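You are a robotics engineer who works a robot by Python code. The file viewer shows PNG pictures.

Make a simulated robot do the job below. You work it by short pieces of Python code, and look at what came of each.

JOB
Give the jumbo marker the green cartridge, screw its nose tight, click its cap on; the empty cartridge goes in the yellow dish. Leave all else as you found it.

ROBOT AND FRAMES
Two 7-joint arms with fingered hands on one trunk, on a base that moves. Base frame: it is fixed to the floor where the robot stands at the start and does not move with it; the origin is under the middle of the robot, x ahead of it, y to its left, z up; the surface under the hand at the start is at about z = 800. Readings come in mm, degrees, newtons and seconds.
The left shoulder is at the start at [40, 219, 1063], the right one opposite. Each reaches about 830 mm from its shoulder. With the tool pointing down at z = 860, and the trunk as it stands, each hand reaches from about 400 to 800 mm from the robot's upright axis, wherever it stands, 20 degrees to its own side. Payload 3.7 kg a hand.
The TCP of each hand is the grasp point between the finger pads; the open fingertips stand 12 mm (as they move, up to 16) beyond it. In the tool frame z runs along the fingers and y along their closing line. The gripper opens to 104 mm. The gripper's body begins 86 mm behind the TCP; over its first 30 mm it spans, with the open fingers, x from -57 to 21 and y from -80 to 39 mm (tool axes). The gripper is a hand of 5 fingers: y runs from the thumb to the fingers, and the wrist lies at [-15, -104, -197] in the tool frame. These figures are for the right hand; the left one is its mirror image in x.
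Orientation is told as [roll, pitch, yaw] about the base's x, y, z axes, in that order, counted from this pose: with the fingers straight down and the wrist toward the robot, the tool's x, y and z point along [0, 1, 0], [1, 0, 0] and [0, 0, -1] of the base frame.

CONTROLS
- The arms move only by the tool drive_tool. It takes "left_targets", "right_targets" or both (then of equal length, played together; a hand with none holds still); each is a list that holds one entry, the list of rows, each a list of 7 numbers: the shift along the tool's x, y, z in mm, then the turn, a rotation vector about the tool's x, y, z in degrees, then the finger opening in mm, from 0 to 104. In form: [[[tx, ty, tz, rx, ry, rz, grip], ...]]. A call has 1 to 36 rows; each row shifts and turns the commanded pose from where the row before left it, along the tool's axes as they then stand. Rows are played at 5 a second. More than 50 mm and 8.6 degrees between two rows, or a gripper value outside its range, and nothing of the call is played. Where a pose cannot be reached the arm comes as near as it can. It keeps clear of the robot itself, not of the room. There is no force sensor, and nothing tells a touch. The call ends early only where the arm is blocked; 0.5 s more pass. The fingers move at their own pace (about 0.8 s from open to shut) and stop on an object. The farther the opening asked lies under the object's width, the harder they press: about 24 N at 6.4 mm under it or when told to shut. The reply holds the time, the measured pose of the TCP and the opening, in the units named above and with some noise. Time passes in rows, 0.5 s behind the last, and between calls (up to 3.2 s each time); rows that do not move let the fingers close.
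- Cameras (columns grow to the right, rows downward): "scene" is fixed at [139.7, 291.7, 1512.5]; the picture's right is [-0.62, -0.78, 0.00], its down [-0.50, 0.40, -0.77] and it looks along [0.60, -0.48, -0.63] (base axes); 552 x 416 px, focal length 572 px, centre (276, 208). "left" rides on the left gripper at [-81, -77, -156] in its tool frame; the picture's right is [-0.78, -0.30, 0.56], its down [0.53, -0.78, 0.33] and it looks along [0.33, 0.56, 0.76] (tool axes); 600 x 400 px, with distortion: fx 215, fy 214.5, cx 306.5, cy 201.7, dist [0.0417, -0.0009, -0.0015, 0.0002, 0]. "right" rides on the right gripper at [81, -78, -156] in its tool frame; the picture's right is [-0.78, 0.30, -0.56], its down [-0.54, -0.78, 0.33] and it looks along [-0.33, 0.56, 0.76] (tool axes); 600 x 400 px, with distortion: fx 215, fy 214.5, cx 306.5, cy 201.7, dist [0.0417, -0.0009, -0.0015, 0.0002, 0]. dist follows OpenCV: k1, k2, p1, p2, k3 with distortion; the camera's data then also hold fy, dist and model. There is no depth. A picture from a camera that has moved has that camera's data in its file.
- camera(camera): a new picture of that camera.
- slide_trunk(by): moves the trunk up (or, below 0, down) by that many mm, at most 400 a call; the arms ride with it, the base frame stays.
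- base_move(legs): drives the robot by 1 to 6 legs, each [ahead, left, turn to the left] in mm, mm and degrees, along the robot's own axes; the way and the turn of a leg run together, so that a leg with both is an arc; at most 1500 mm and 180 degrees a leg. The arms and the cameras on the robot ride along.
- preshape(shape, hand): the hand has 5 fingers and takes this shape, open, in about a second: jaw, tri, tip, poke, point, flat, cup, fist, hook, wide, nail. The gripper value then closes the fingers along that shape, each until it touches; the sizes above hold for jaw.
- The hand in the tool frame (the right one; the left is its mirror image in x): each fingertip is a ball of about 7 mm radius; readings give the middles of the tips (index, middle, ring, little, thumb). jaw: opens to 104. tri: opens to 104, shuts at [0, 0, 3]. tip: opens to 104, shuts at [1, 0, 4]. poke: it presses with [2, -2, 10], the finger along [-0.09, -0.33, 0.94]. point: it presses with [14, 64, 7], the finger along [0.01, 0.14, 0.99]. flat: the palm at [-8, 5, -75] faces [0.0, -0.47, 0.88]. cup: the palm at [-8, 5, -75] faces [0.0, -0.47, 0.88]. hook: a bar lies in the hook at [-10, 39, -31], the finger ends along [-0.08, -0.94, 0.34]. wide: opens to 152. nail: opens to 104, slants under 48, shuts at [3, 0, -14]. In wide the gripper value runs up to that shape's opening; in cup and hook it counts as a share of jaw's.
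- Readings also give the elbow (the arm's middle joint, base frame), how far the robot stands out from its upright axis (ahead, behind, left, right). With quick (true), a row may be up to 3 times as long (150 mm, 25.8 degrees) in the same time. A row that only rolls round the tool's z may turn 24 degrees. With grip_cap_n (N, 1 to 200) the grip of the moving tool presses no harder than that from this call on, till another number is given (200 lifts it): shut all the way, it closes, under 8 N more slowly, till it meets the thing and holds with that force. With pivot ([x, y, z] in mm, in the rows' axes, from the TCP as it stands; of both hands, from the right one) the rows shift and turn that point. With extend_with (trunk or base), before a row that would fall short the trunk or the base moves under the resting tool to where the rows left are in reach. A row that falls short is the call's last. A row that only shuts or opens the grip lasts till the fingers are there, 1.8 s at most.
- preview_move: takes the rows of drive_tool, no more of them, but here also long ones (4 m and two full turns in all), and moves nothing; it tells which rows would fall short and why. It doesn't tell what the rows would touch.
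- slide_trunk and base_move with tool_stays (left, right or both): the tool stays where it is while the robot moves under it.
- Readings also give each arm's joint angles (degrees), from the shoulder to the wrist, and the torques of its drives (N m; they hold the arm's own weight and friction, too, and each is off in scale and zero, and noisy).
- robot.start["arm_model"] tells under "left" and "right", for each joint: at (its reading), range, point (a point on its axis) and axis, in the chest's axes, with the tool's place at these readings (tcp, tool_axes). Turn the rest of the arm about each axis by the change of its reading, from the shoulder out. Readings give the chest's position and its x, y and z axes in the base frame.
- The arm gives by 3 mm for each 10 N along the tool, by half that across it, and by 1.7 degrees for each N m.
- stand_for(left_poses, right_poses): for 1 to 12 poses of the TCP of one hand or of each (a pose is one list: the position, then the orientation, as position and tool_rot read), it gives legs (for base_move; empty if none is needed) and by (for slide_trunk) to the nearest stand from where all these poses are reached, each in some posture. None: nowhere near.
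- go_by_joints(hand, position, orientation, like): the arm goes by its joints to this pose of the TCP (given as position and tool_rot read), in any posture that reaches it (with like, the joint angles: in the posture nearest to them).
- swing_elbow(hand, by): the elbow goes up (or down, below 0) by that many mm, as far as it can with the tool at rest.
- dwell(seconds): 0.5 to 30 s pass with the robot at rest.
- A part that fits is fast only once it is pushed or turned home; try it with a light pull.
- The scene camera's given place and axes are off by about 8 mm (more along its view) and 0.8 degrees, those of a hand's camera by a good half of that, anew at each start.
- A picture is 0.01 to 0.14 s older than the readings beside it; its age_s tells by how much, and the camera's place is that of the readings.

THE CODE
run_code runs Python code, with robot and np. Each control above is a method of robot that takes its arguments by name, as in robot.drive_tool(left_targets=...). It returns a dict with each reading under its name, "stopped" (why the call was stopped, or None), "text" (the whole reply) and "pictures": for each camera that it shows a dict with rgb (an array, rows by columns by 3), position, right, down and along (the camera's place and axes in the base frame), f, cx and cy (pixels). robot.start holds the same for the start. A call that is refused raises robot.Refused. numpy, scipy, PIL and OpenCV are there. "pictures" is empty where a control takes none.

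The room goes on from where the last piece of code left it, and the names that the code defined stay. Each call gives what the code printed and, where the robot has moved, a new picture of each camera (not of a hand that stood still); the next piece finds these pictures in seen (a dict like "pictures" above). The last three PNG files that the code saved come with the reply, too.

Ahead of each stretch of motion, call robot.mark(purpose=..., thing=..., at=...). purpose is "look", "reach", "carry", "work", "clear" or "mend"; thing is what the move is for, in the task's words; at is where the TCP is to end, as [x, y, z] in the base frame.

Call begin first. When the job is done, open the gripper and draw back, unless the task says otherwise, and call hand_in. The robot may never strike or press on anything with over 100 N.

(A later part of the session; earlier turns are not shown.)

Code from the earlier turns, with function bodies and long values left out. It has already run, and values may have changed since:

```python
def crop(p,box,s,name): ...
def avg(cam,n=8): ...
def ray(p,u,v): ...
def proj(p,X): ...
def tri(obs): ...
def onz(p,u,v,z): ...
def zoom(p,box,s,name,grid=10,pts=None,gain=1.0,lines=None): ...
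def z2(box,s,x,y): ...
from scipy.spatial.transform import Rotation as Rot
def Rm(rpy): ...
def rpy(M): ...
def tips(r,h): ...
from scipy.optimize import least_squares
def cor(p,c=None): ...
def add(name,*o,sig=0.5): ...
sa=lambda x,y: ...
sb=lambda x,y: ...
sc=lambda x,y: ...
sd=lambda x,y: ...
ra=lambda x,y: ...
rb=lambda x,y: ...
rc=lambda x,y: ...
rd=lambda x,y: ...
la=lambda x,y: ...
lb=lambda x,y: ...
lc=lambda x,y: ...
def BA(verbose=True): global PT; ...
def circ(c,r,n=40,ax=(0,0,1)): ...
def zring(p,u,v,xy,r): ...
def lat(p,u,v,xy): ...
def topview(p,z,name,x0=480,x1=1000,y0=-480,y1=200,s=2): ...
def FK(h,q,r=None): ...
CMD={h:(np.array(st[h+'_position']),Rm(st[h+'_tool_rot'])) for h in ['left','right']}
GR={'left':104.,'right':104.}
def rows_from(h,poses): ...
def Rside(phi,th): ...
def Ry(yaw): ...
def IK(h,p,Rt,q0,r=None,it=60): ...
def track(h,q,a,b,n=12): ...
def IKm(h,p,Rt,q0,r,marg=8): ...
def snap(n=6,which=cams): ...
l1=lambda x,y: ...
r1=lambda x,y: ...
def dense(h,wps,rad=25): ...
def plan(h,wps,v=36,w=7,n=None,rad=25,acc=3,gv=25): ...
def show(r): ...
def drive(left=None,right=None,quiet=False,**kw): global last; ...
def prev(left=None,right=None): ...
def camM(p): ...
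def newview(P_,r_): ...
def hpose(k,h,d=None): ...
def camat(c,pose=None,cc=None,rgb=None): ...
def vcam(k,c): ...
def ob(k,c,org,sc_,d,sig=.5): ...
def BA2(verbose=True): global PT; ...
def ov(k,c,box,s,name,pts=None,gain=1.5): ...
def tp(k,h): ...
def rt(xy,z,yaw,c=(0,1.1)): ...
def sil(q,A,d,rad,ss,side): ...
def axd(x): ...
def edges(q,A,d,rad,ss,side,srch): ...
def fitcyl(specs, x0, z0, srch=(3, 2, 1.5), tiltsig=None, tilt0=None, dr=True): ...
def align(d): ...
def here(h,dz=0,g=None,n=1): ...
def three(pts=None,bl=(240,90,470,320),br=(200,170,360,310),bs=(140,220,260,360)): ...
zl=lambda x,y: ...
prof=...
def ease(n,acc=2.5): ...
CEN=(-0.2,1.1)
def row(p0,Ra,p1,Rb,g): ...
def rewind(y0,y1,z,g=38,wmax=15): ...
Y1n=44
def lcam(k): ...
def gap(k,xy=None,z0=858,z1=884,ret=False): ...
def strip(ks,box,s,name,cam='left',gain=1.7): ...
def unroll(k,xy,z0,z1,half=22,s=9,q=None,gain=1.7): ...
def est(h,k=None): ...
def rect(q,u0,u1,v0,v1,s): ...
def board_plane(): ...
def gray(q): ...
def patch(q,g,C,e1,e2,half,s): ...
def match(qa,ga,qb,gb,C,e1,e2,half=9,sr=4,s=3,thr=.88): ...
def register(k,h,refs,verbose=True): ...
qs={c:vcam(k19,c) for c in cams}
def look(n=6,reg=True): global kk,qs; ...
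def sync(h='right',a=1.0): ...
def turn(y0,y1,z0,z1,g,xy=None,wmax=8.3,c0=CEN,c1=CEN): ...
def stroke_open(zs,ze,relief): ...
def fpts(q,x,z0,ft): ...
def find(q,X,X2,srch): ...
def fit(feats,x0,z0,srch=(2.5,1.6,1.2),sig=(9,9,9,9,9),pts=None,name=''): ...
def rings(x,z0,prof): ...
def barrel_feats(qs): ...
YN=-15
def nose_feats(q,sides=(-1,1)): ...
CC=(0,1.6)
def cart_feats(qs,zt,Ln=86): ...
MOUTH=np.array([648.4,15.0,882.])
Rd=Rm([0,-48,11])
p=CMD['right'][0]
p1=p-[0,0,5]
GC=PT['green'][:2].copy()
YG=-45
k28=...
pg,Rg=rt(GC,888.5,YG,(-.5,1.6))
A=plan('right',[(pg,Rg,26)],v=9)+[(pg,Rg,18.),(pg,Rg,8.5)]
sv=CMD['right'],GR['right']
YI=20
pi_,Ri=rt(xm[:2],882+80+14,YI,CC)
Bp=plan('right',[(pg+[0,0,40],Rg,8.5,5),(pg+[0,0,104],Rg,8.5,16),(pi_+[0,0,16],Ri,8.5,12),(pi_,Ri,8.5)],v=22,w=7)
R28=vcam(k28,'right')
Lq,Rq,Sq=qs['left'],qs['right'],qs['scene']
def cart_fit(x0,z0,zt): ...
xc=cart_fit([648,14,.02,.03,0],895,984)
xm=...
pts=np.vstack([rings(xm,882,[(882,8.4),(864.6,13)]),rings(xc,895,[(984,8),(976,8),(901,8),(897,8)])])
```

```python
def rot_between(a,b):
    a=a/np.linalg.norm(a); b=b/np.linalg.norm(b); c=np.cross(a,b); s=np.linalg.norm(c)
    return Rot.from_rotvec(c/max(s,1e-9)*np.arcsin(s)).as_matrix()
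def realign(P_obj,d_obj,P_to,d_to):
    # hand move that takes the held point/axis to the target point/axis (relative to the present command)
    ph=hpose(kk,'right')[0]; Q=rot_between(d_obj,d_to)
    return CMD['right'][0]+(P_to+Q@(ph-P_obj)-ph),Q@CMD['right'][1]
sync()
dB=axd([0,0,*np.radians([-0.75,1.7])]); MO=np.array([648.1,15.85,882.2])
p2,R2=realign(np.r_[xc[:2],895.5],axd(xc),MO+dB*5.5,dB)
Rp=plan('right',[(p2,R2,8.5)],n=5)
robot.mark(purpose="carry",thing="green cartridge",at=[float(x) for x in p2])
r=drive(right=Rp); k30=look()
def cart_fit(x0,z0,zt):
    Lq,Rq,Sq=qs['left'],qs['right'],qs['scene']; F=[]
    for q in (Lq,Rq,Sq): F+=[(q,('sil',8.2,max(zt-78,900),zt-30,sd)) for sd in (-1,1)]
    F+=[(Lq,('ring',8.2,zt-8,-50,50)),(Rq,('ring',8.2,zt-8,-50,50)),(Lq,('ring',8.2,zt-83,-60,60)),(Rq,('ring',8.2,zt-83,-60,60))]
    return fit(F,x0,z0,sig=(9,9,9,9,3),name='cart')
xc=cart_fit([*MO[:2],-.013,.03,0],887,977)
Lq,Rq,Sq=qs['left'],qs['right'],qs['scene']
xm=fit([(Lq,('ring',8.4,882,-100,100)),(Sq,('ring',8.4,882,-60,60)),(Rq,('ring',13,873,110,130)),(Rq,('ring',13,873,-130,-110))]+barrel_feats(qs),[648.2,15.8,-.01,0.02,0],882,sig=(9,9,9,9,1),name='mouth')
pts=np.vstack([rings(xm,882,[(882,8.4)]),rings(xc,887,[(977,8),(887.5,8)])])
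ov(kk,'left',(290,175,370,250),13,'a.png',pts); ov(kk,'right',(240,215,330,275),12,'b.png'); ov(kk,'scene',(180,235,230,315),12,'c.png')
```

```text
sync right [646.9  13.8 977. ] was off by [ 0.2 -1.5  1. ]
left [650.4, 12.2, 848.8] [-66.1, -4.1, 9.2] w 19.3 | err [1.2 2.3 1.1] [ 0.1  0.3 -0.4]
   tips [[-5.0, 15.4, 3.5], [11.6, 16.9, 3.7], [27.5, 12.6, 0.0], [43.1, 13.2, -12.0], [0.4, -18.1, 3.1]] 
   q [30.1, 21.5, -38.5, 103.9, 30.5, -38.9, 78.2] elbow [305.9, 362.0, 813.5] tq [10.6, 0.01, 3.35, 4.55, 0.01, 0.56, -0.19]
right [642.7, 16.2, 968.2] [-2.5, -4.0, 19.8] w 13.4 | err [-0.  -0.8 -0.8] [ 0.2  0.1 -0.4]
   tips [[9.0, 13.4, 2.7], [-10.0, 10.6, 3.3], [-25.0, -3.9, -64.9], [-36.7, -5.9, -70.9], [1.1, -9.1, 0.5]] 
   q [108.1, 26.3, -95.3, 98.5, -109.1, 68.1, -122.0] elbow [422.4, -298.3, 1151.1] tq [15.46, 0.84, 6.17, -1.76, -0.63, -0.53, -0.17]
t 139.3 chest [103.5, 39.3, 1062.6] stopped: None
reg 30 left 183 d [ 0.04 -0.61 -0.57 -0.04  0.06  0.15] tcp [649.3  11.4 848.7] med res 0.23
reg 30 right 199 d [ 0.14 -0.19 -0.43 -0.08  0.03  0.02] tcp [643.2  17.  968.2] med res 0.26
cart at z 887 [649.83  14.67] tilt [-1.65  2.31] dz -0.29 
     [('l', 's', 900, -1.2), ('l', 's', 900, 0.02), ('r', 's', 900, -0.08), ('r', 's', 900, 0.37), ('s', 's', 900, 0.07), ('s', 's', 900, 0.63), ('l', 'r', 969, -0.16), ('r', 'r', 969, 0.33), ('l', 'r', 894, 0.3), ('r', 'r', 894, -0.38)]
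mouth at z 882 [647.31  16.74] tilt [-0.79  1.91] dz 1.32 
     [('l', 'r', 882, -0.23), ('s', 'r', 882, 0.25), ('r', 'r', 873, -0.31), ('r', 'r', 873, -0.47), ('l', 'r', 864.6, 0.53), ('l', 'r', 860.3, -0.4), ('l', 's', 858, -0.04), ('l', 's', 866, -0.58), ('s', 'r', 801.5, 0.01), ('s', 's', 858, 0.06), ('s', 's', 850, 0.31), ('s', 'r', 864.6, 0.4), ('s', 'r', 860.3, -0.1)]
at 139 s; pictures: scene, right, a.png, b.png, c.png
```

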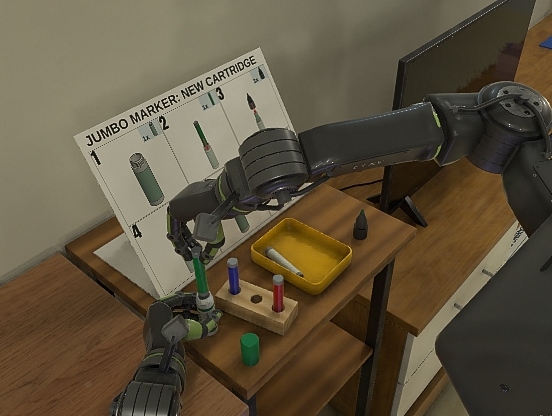

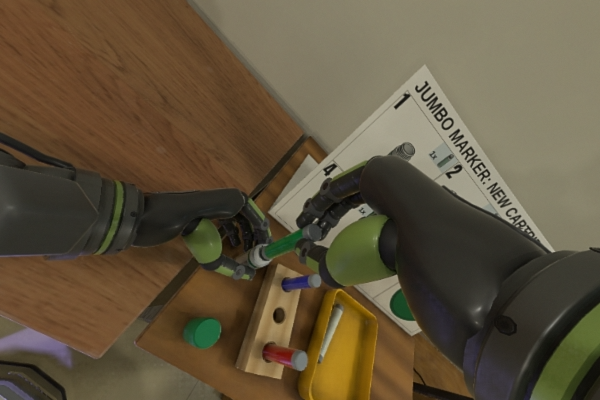

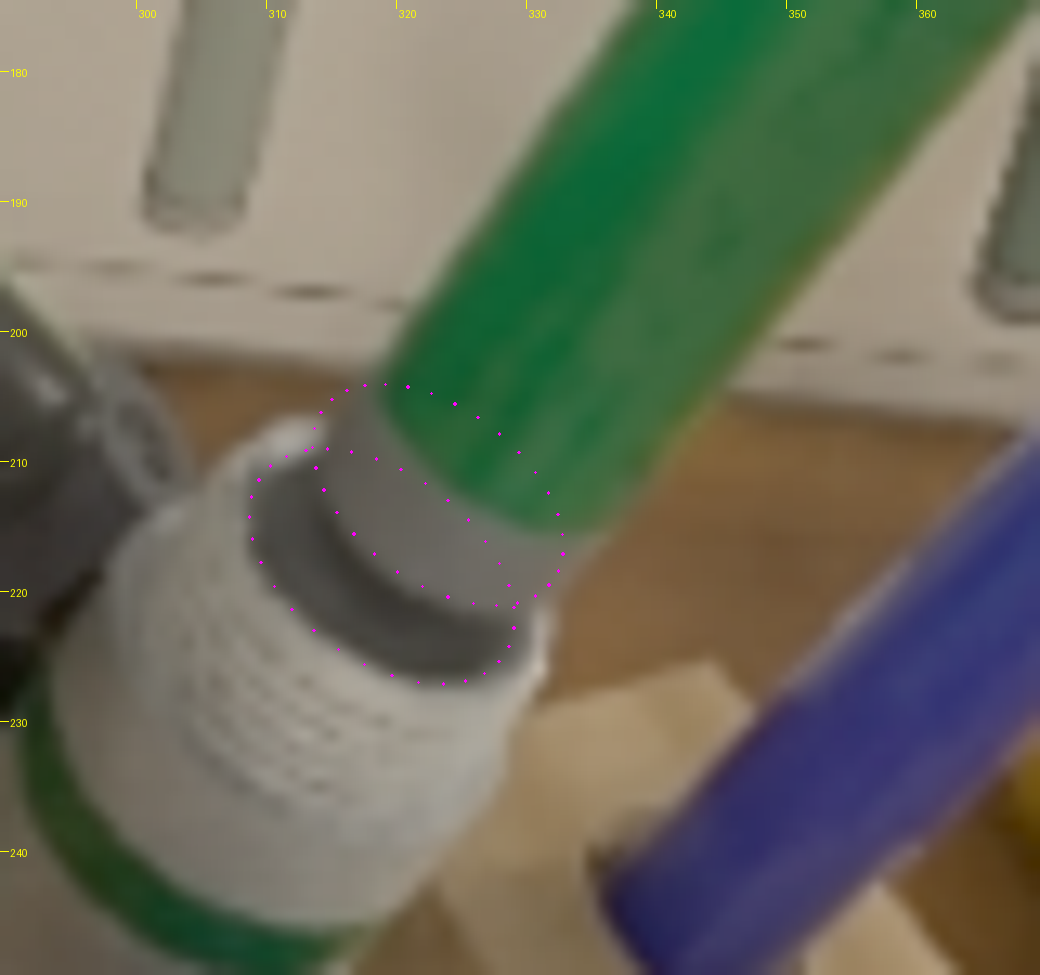

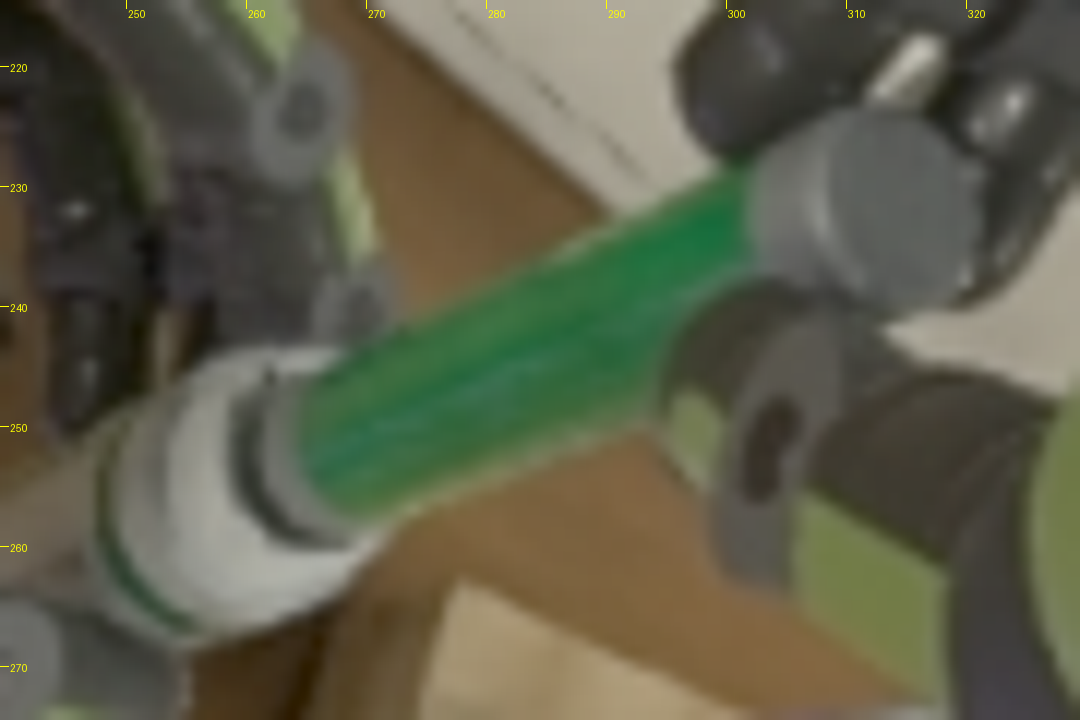

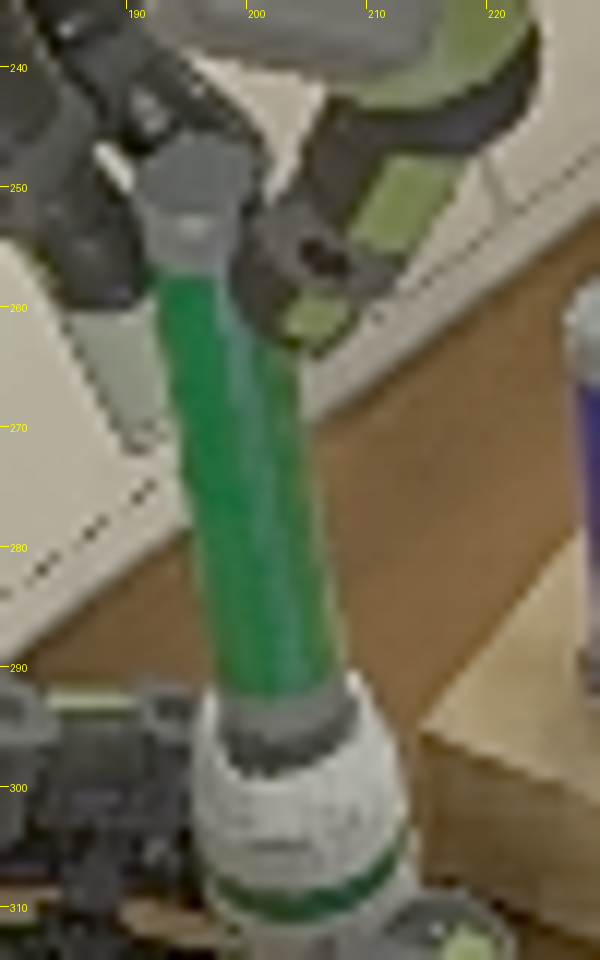

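```python
def fit_ring(qa,C0,rad,d,fixr=False,srch=(1.6,1.2,1.0),name=''):
    x=np.r_[C0,rad]
    def P_(q,x,a0,a1):
        return fpts(q,[x[0],x[1],d[0]/d[2],d[1]/d[2],0],x[2],('ring',x[3],x[2],a0,a1))
    for sr in srch:
        E=[(q,a0,a1,*find(q,*P_(q,x,a0,a1),sr)) for q,a0,a1 in qa]
        f=lambda x:np.concatenate([((proj(q,P_(q,x,a0,a1)[0])-uv)*n).sum(1)*w for q,a0,a1,uv,n,w in E]+[[(x[3]-rad)/(.01 if fixr else .3)]])
        s=least_squares(f,x,loss='cauchy',f_scale=.3); x=s.x
    print(name,x.round(2),'rms',np.sqrt(np.mean(f(x)**2)).round(2)); return x
for cs in ([(Lq,-85,85),(Rq,-75,75)],[(Lq,-85,85),(Rq,-75,75),(Sq,-60,60)]):
    a=fit_ring(cs,MO,8.4,dB,name='mouth'); b=fit_ring(cs,MO+[0,0,6.5],7.8,dB,name='end  '); c=fit_ring([(q,-70,70) for q,_,_ in cs],MO+[0,0,12],8,dB,name='green edge')
    print('   diff',(b-a).round(2),(c-a).round(2))
pts=np.vstack([circ(a[:3],a[3],ax=dB),circ(b[:3],b[3],ax=dB),circ(c[:3],c[3],ax=dB)])
ov(kk,'left',(300,195,345,235),22,'a.png',pts); ov(kk,'right',(250,236,285,268),26,'b.png',pts)
print([ (q['cam'],(q['position']-MO).round(0)) for q in (Lq,Rq,Sq)])
```

```text
mouth [648.6   15.96 882.35   8.81] rms 0.33
end   [648.02  15.56 887.89   7.81] rms 0.46
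green edge [647.95  15.77 894.5    7.39] rms 0.37
   diff [-0.58 -0.4   5.54 -1.  ] [-0.65 -0.19 12.15 -1.42]
mouth [648.52  16.16 882.46   8.75] rms 0.32
end   [648.04  15.59 887.9    7.82] rms 0.53
green edge [648.17  15.7  894.55   7.6 ] rms 0.4
   diff [-0.49 -0.57  5.44 -0.93] [-0.35 -0.46 12.08 -1.15]
[('left', array([-97.,  83.,  94.])), ('right', array([-117.,   54.,  230.])), ('scene', array([-520.,  276.,  633.]))]
at 139 s; pictures: a.png, b.png
```

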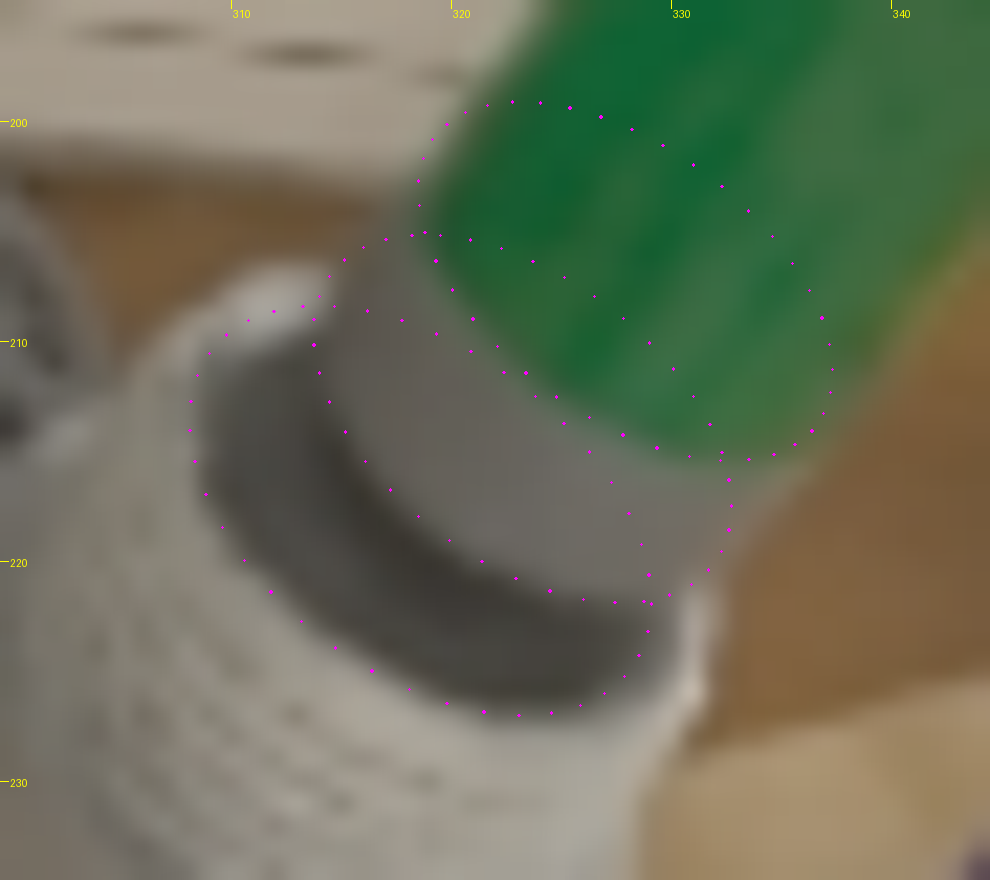

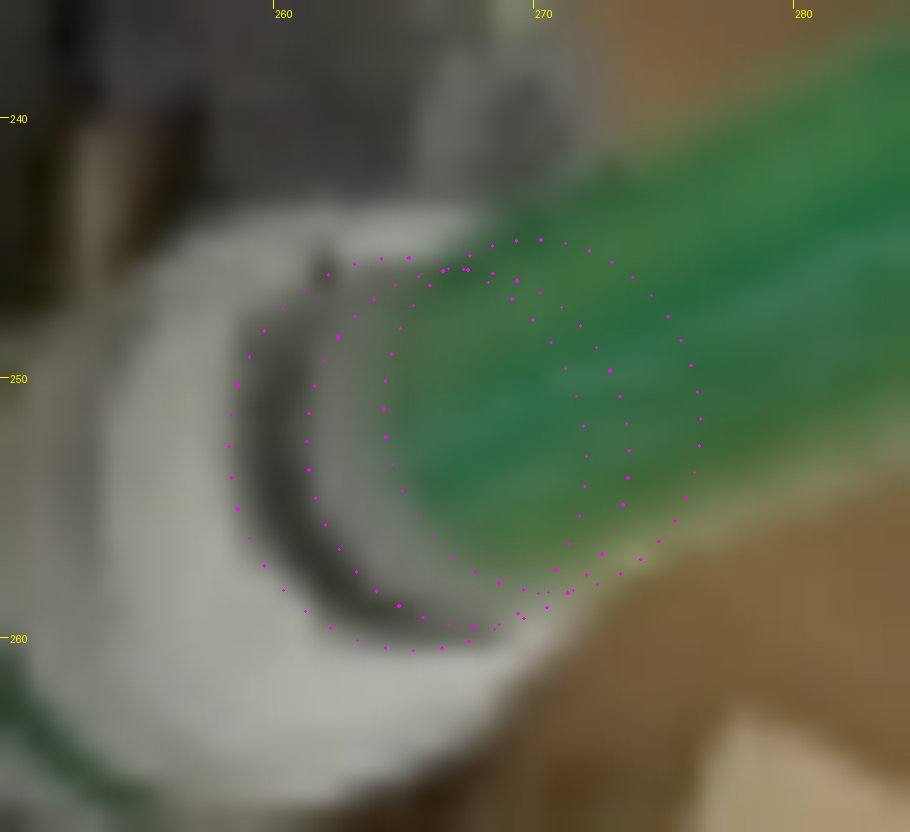

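```python
p=CMD['right'][0]+[.4,.5,0]; Rr=CMD['right'][1]
Rp=[(p-dB*z,Rr,8.5) for z in (1.5,3.5,5.5,7.5,10,13,16)]
robot.mark(purpose="carry",thing="green cartridge",at=[float(x) for x in Rp[-1][0]])
r=drive(right=Rp); k31=look()
ov(kk,'left',(270,60,460,270),5,'a.png'); ov(kk,'right',(240,215,330,275),10,'b.png')
```

```text
left [650.3, 12.2, 848.8] [-66.1, -4.1, 9.2] w 19.3 | err [1.1 2.3 1.1] [ 0.1  0.3 -0.4]
   tips [[-5.0, 15.4, 3.5], [11.6, 16.9, 3.7], [27.5, 12.6, 0.0], [43.1, 13.2, -12.0], [0.4, -18.1, 3.1]] 
   q [30.1, 21.5, -38.5, 103.9, 30.5, -38.9, 78.2] elbow [305.9, 362.0, 813.5] tq [10.34, 0.62, 3.13, 4.5, 0.04, 0.61, -0.15]
right [644.0, 14.9, 954.0] [-2.6, -4.0, 19.8] w 13.4 | err [ 0.7 -2.1  1. ] [ 0.1  0.1 -0.4]
   tips [[8.4, 12.7, 4.7], [-8.8, 12.1, 3.0], [-25.0, -3.9, -64.9], [-36.7, -5.9, -70.9], [1.1, -9.1, 0.5]] 
   q [106.7, 26.5, -96.2, 99.2, -111.1, 67.2, -120.8] elbow [424.7, -299.9, 1142.8] tq [15.56, 1.69, 6.16, -0.86, -0.73, -0.53, -0.08]
t 141.2 chest [103.5, 39.4, 1062.6] stopped: None
reg 31 left 146 d [ 0.03 -0.69 -0.56 -0.05  0.04  0.19] tcp [649.3  11.3 848.7] med res 0.28
reg 31 right 233 d [-0.18  0.13 -0.79 -0.05  0.03  0.01] tcp [643.7  16.4 953.4] med res 0.25
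at 141 s; pictures: scene, right, a.png, b.png
```

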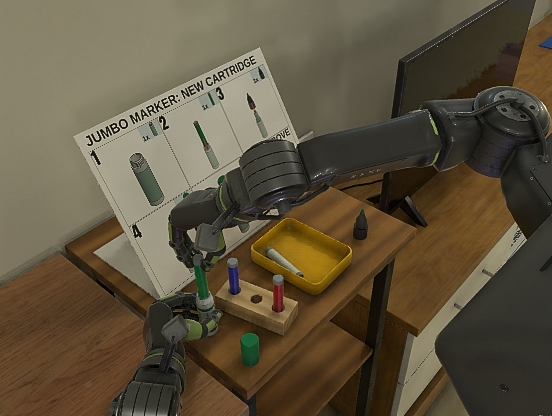

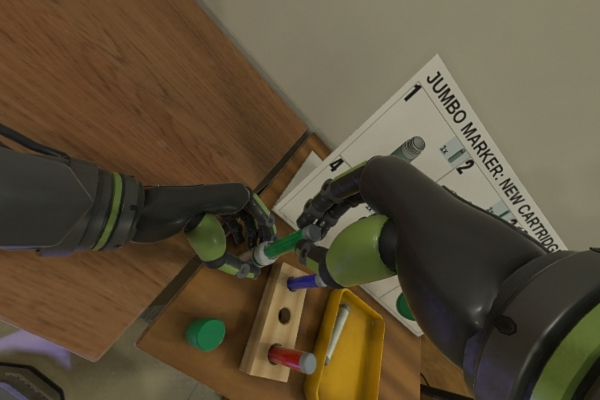

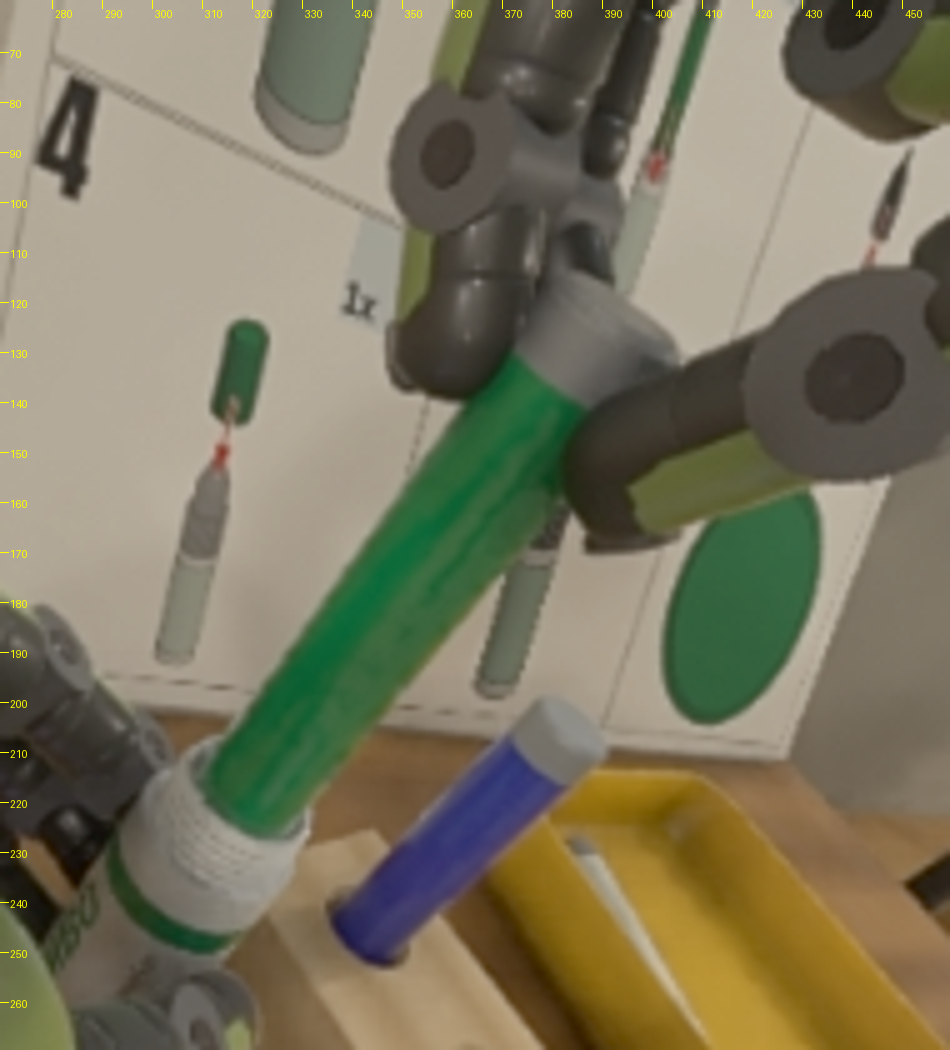

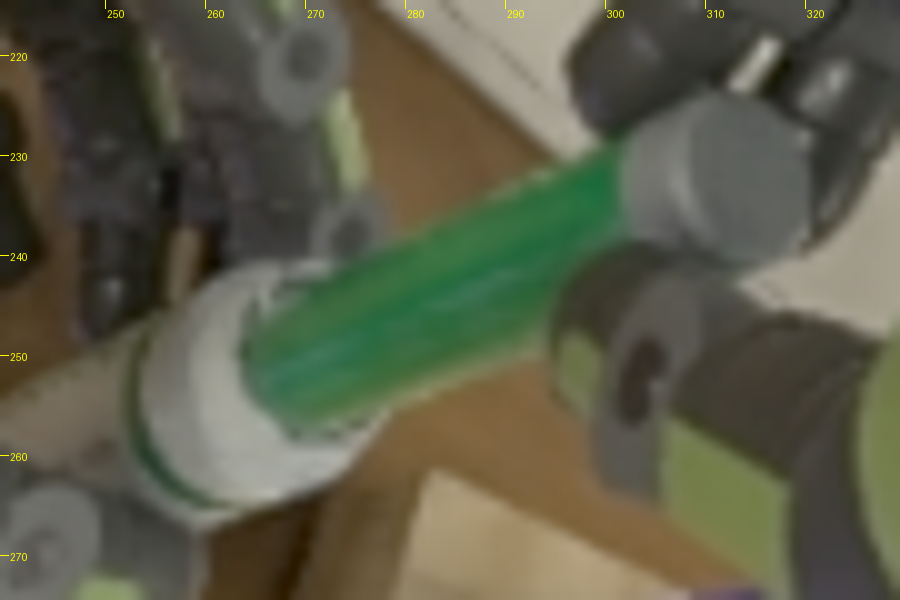

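```python
p=CMD['right'][0]; Rr=CMD['right'][1]; pe=p-dB*55
Rp=plan('right',[(pe,Rr,8.5)],v=10)+[(pe,Rr,20.),(pe,Rr,30.)]
robot.mark(purpose="carry",thing="green cartridge",at=[float(x) for x in pe])
r=drive(right=Rp); k32=look()
ov(kk,'left',(270,140,400,270),8,'a.png',circ([648.8,15.7,906.3],8)); ov(kk,'right',(240,200,340,290),8,'b.png',circ([648.8,15.7,906.3],8))
```

```text
left [650.3, 12.1, 848.9] [-66.1, -4.1, 9.2] w 19.3 | err [1.1 2.2 1.2] [ 0.1  0.3 -0.4]
   tips [[-5.0, 15.4, 3.5], [11.6, 16.9, 3.7], [27.5, 12.6, 0.0], [43.1, 13.2, -12.0], [0.4, -18.1, 3.1]] 
   q [30.1, 21.5, -38.5, 103.9, 30.5, -38.9, 78.2] elbow [305.9, 362.0, 813.5] tq [10.31, 0.55, 3.63, 4.85, -0.02, 0.62, -0.2]
right [644.7, 14.9, 896.4] [-2.5, -3.9, 19.8] w 29.9 | err [ 0.6 -0.5 -1.7] [ 0.1  0.2 -0.4]
   tips [[7.8, 22.0, 3.8], [-9.0, 22.6, 3.8], [-25.0, -7.6, -57.4], [-37.2, -8.4, -62.9], [0.3, -22.6, 3.9]] 
   q [101.2, 26.8, -99.4, 101.0, -118.6, 63.8, -116.6] elbow [427.9, -303.9, 1116.2] tq [15.94, 1.59, 6.34, -0.58, -0.69, -0.41, -0.14]
t 144.5 chest [103.4, 39.4, 1062.6] stopped: None
reg 32 left 69 d [ 0.16 -0.57 -0.63 -0.03  0.07  0.18] tcp [649.4  11.4 848.7] med res 0.21
reg 32 right 211 d [-0.5  -0.33  0.5  -0.09 -0.03 -0.01] tcp [644.   15.6 897.6] med res 0.3
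at 144 s; pictures: scene, right, a.png, b.png
```

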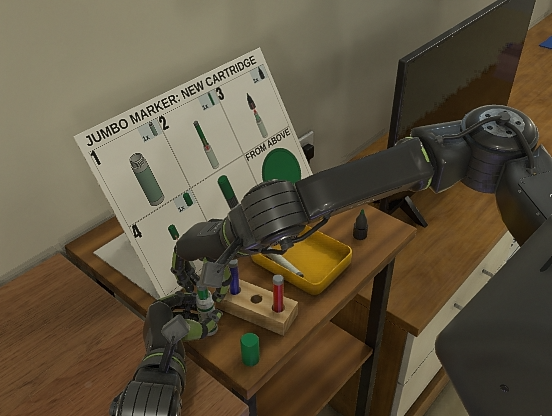

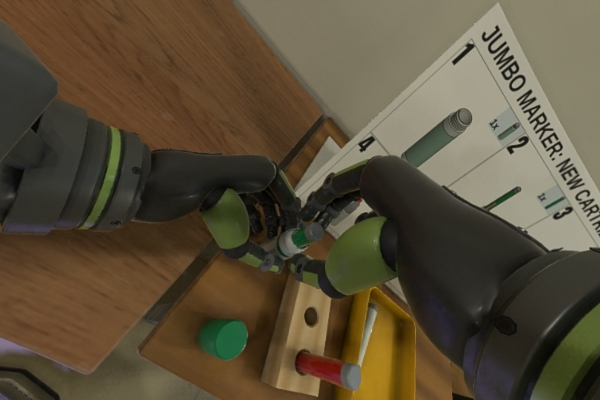

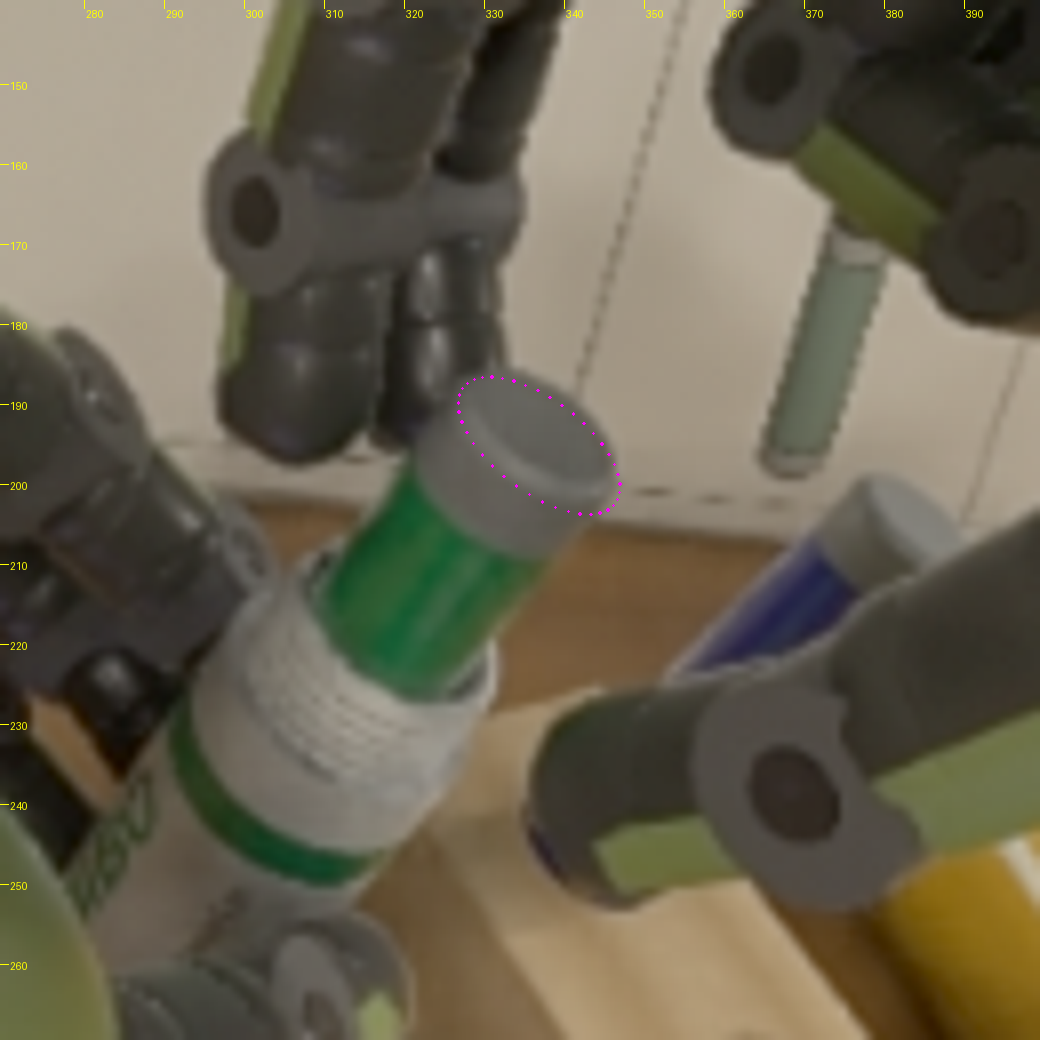

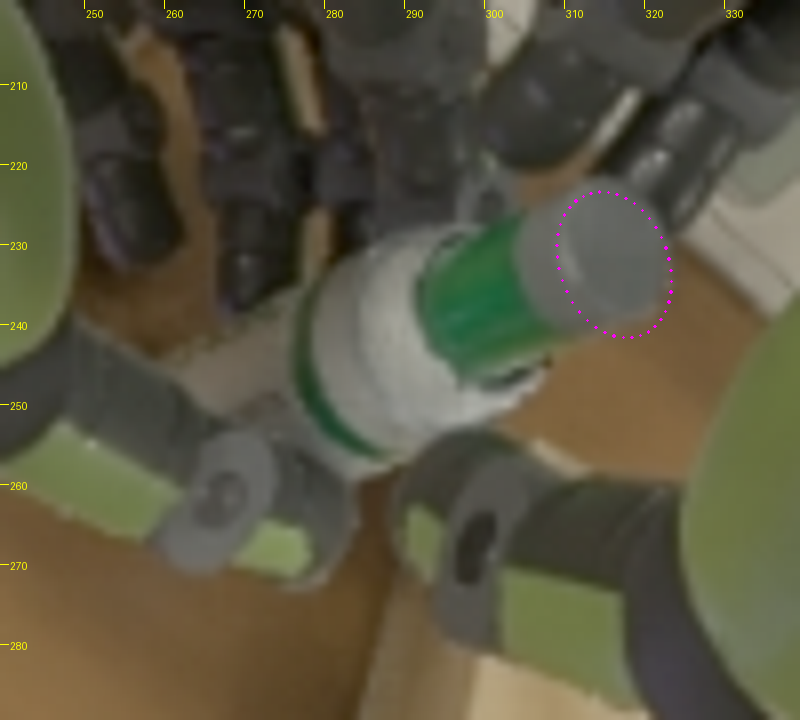

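```python
sync(a=.7)
NP=np.array([657.3,-329.3]); pn2,Rn2=rt(NP,818.5,YN,CEN); p=CMD['right'][0]
Rp=plan('right',[(p+[0,0,30],None,32,10),(p+[3,-50,50],Ry(15),38,30),(pn2+[0,30,122],Ry(YN+3),42,55),(pn2+[0,0,55],Rn2,42,10),(pn2+[0,0,1],Rn2,40)],v=40)
print(len(Rp))
if prev(right=Rp):
    robot.mark(purpose="reach",thing="nose",at=[float(x) for x in pn2])
    r=drive(right=Rp); k33=look()
    Lq,Rq,Sq=qs['left'],qs['right'],qs['scene']
    xn=fit(nose_feats(Rq)+[(Rq,('ring',10.4,896,-70,70))],[*NP,0,0,-73.45],885,sig=(9,9,.05,.05,.3),name='nose on table')
    ph,Rh=hpose(kk,'right'); print('nose in tool',Rh.T@(np.r_[xn[:2],ph[2]]-ph))
    pts=rings(xn,885,prof)
    ov(kk,'right',(250,190,360,290),9,'b.png',pts); ov(kk,'left',(270,160,380,270),8,'a.png'); ov(kk,'scene',(320,180,420,260),7,'c.png',pts)
```

```text
sync right [644.   15.6 897.6] was off by [-0.1  0.2 -0.5]
15
every row is in reach
left [650.1, 11.5, 848.0] [-66.0, -4.1, 9.2] w 19.5 | err [0.9 1.6 0.3] [ 0.2  0.3 -0.4]
   tips [[-5.0, 15.4, 3.5], [9.5, 16.5, 2.6], [27.8, 13.4, 0.0], [43.1, 13.2, -12.0], [0.4, -18.1, 3.1]] 
   q [30.2, 21.6, -38.5, 103.9, 30.6, -39.0, 78.2] elbow [305.8, 364.6, 809.3] tq [11.24, -0.83, 3.63, 4.75, 0.07, 0.78, -0.17]
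right [656.6, -330.5, 817.2] [0.0, 0.0, -15.2] w 40.7 | err [ 0.3 -1.7 -2.3] [-0.   0.  -0.2]
   tips [[8.8, 27.8, 3.6], [-9.0, 27.2, 4.0], [-25.3, -6.4, -55.1], [-35.9, -9.2, -61.2], [0.3, -27.4, 2.8]] 
   q [95.2, 64.2, -105.1, 97.7, -121.7, 57.4, -119.0] elbow [302.3, -457.1, 1070.4] tq [13.01, -0.06, 6.28, 0.27, -0.65, -0.37, -0.09]
t 148.4 chest [103.8, 37.8, 1059.9] stopped: None
reg 33 left 270 d [-0.32 -0.45  0.1  -0.04  0.08  0.1 ] tcp [649.2  10.7 848.6] med res 0.19
reg 33 right 6 d [-0.34  0.57  0.19  0.01 -0.01  0.  ] tcp [ 656.4 -328.5  817.8] med res 0.57
nose on table at z 885 [ 657.81 -329.25] tilt [-0. -0.] dz -73.42 
     [('r', 'r', 873.5, -0.08), ('r', 's', 875, 0.17), ('r', 's', 875, -0.63), ('r', 's', 902, 1.01), ('r', 's', 902, -0.4), ('r', 'r', 896, 0.94)]
nose in tool [-0.31806797  1.54390402 -0.00078352]
at 148 s; pictures: scene, right, b.png, a.png, c.png
```

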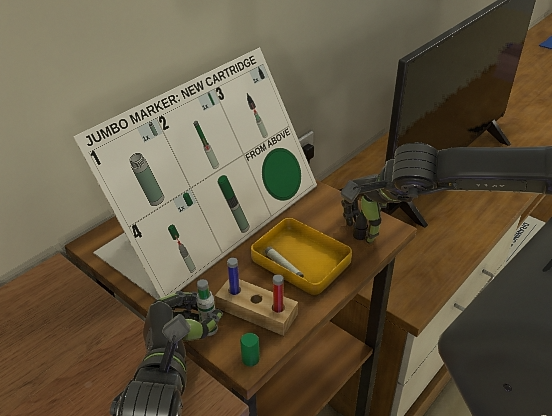

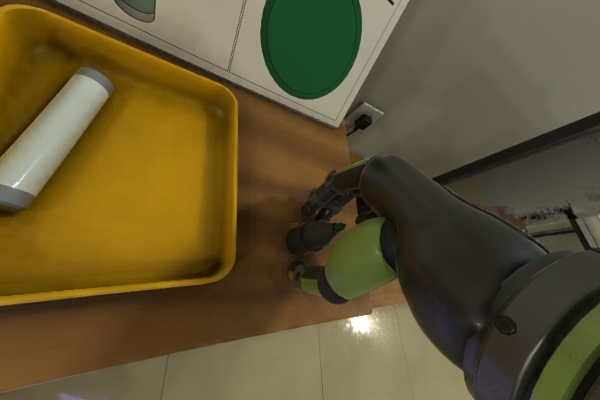

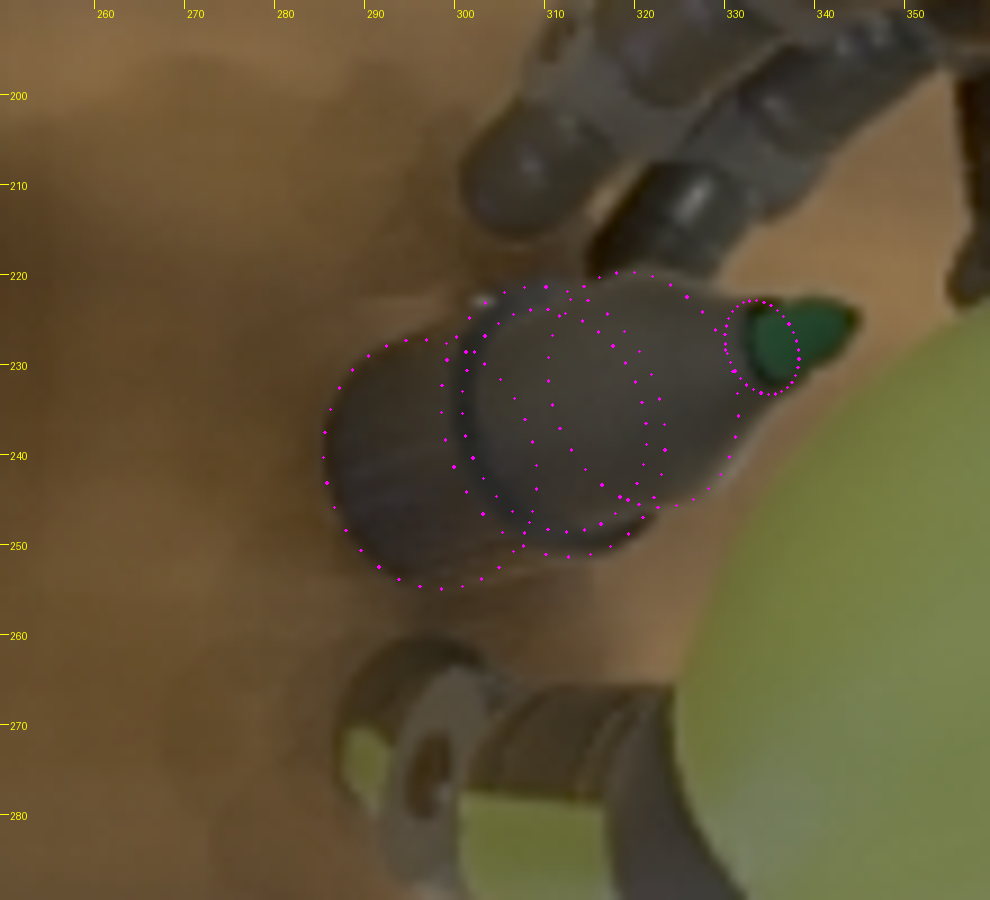

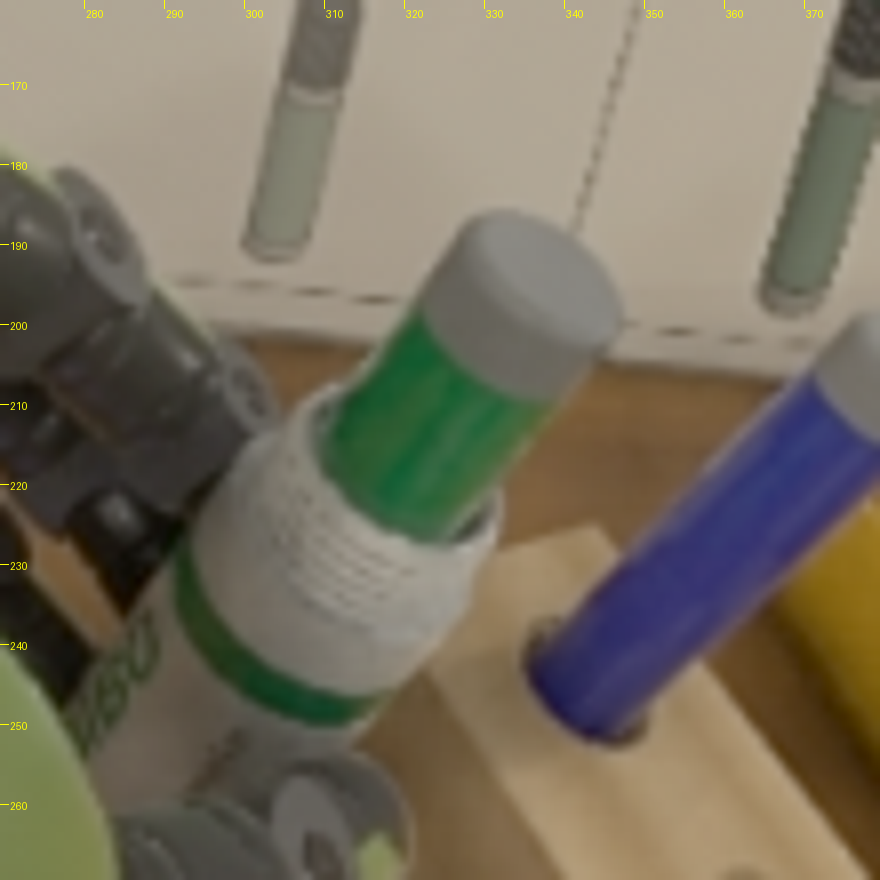

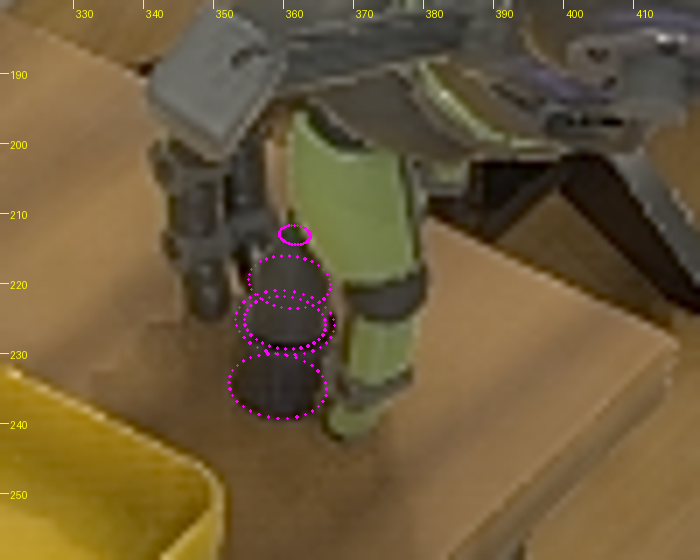

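```python
Lq,Rq,Sq=qs['left'],qs['right'],qs['scene']
print('cart top',tri([(Lq,*z2((270,160),8,540,270)),(Sq,202.2,283)]))
xb=fit(barrel_feats(qs),[648.2,15.5,-.01,.03,0],882,sig=(9,9,9,9,.5),name='barrel')
sync(a=.6)
p=CMD['right'][0]; A=[(p,Rn2,30.),(p,Rn2,17.5)]
ph_,Rh_=rt([648.2,15.6],933,Y1n,CEN)
sv=GR['right']; GR['right']=17.5
Bp=plan('right',[(p+[0,0,40],Rn2,17.5,10),(p+[0,25,130],Ry(YN+5),17.5,55),(ph_+[0,-30,22],Ry(Y1n-3),17.5,25),(ph_,Rh_,17.5)],v=38); GR['right']=sv
print(len(A+Bp))
if prev(right=A+Bp):
    robot.mark(purpose="carry",thing="nose",at=[float(x) for x in ph_])
    r=drive(right=A+Bp); k34=look()
    three(bl=(270,90,470,280),br=(230,195,350,285),bs=(170,230,240,340))
```

```text
cart top (array([647.9,  16.3, 907.9]), [0.2, 0.2])
barrel at z 882 [646.99  15.46] tilt [-0.74  0.35] dz 1.44 
     [('l', 'r', 864.6, 0.22), ('l', 'r', 860.3, -0.67), ('l', 's', 858, 0.0), ('l', 's', 866, -0.33), ('s', 'r', 801.5, 0.06), ('s', 's', 858, 0.29), ('s', 's', 850, 0.05), ('s', 'r', 864.6, 0.32), ('s', 'r', 860.3, -0.18)]
sync right [ 656.4 -328.5  817.8] was off by [ 0.1  0.3 -1.7]
17
every row is in reach
left [650.3, 12.0, 848.6] [-66.1, -4.1, 9.2] w 18.4 | err [1.1 2.1 0.9] [ 0.1  0.3 -0.4]
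   tips [[-5.8, 14.6, 4.6], [11.2, 17.0, 2.3], [27.5, 13.1, -0.2], [43.1, 13.2, -12.0], [0.4, -18.1, 3.1]] 
   q [29.8, 21.5, -38.6, 103.7, 30.5, -38.4, 78.1] elbow [304.1, 362.2, 814.5] tq [11.16, 0.11, 3.52, 4.74, 0.05, 0.69, -0.11]
right [645.6, 12.3, 932.8] [0.2, 0.0, 43.8] w 20.6 | err [-1.7 -2.7 -0.2] [ 0.1  0.1 -0.2]
   tips [[9.0, 17.2, 3.5], [-7.5, 16.7, 4.5], [-25.3, -3.6, -65.6], [-37.2, -4.8, -70.5], [-0.1, -16.6, 1.4]] 
   q [100.4, 29.8, -92.5, 91.2, -93.4, 57.3, -158.8] elbow [424.0, -318.2, 1117.6] tq [16.03, 1.11, 6.79, -0.43, -0.33, -0.87, -0.17]
t 153.5 chest [103.3, 39.9, 1064.1] stopped: None
reg 34 left 120 d [ 0.13 -0.69 -0.17 -0.04  0.08  0.1 ] tcp [649.3  11.4 848.6] med res 0.18
reg 34 right 95 d [ 0.58 -0.67 -0.48 -0.12  0.01  0.03] tcp [646.5  12.6 932.4] med res 0.3
at 154 s; pictures: scene, right, a.png, b.png, c.png
```

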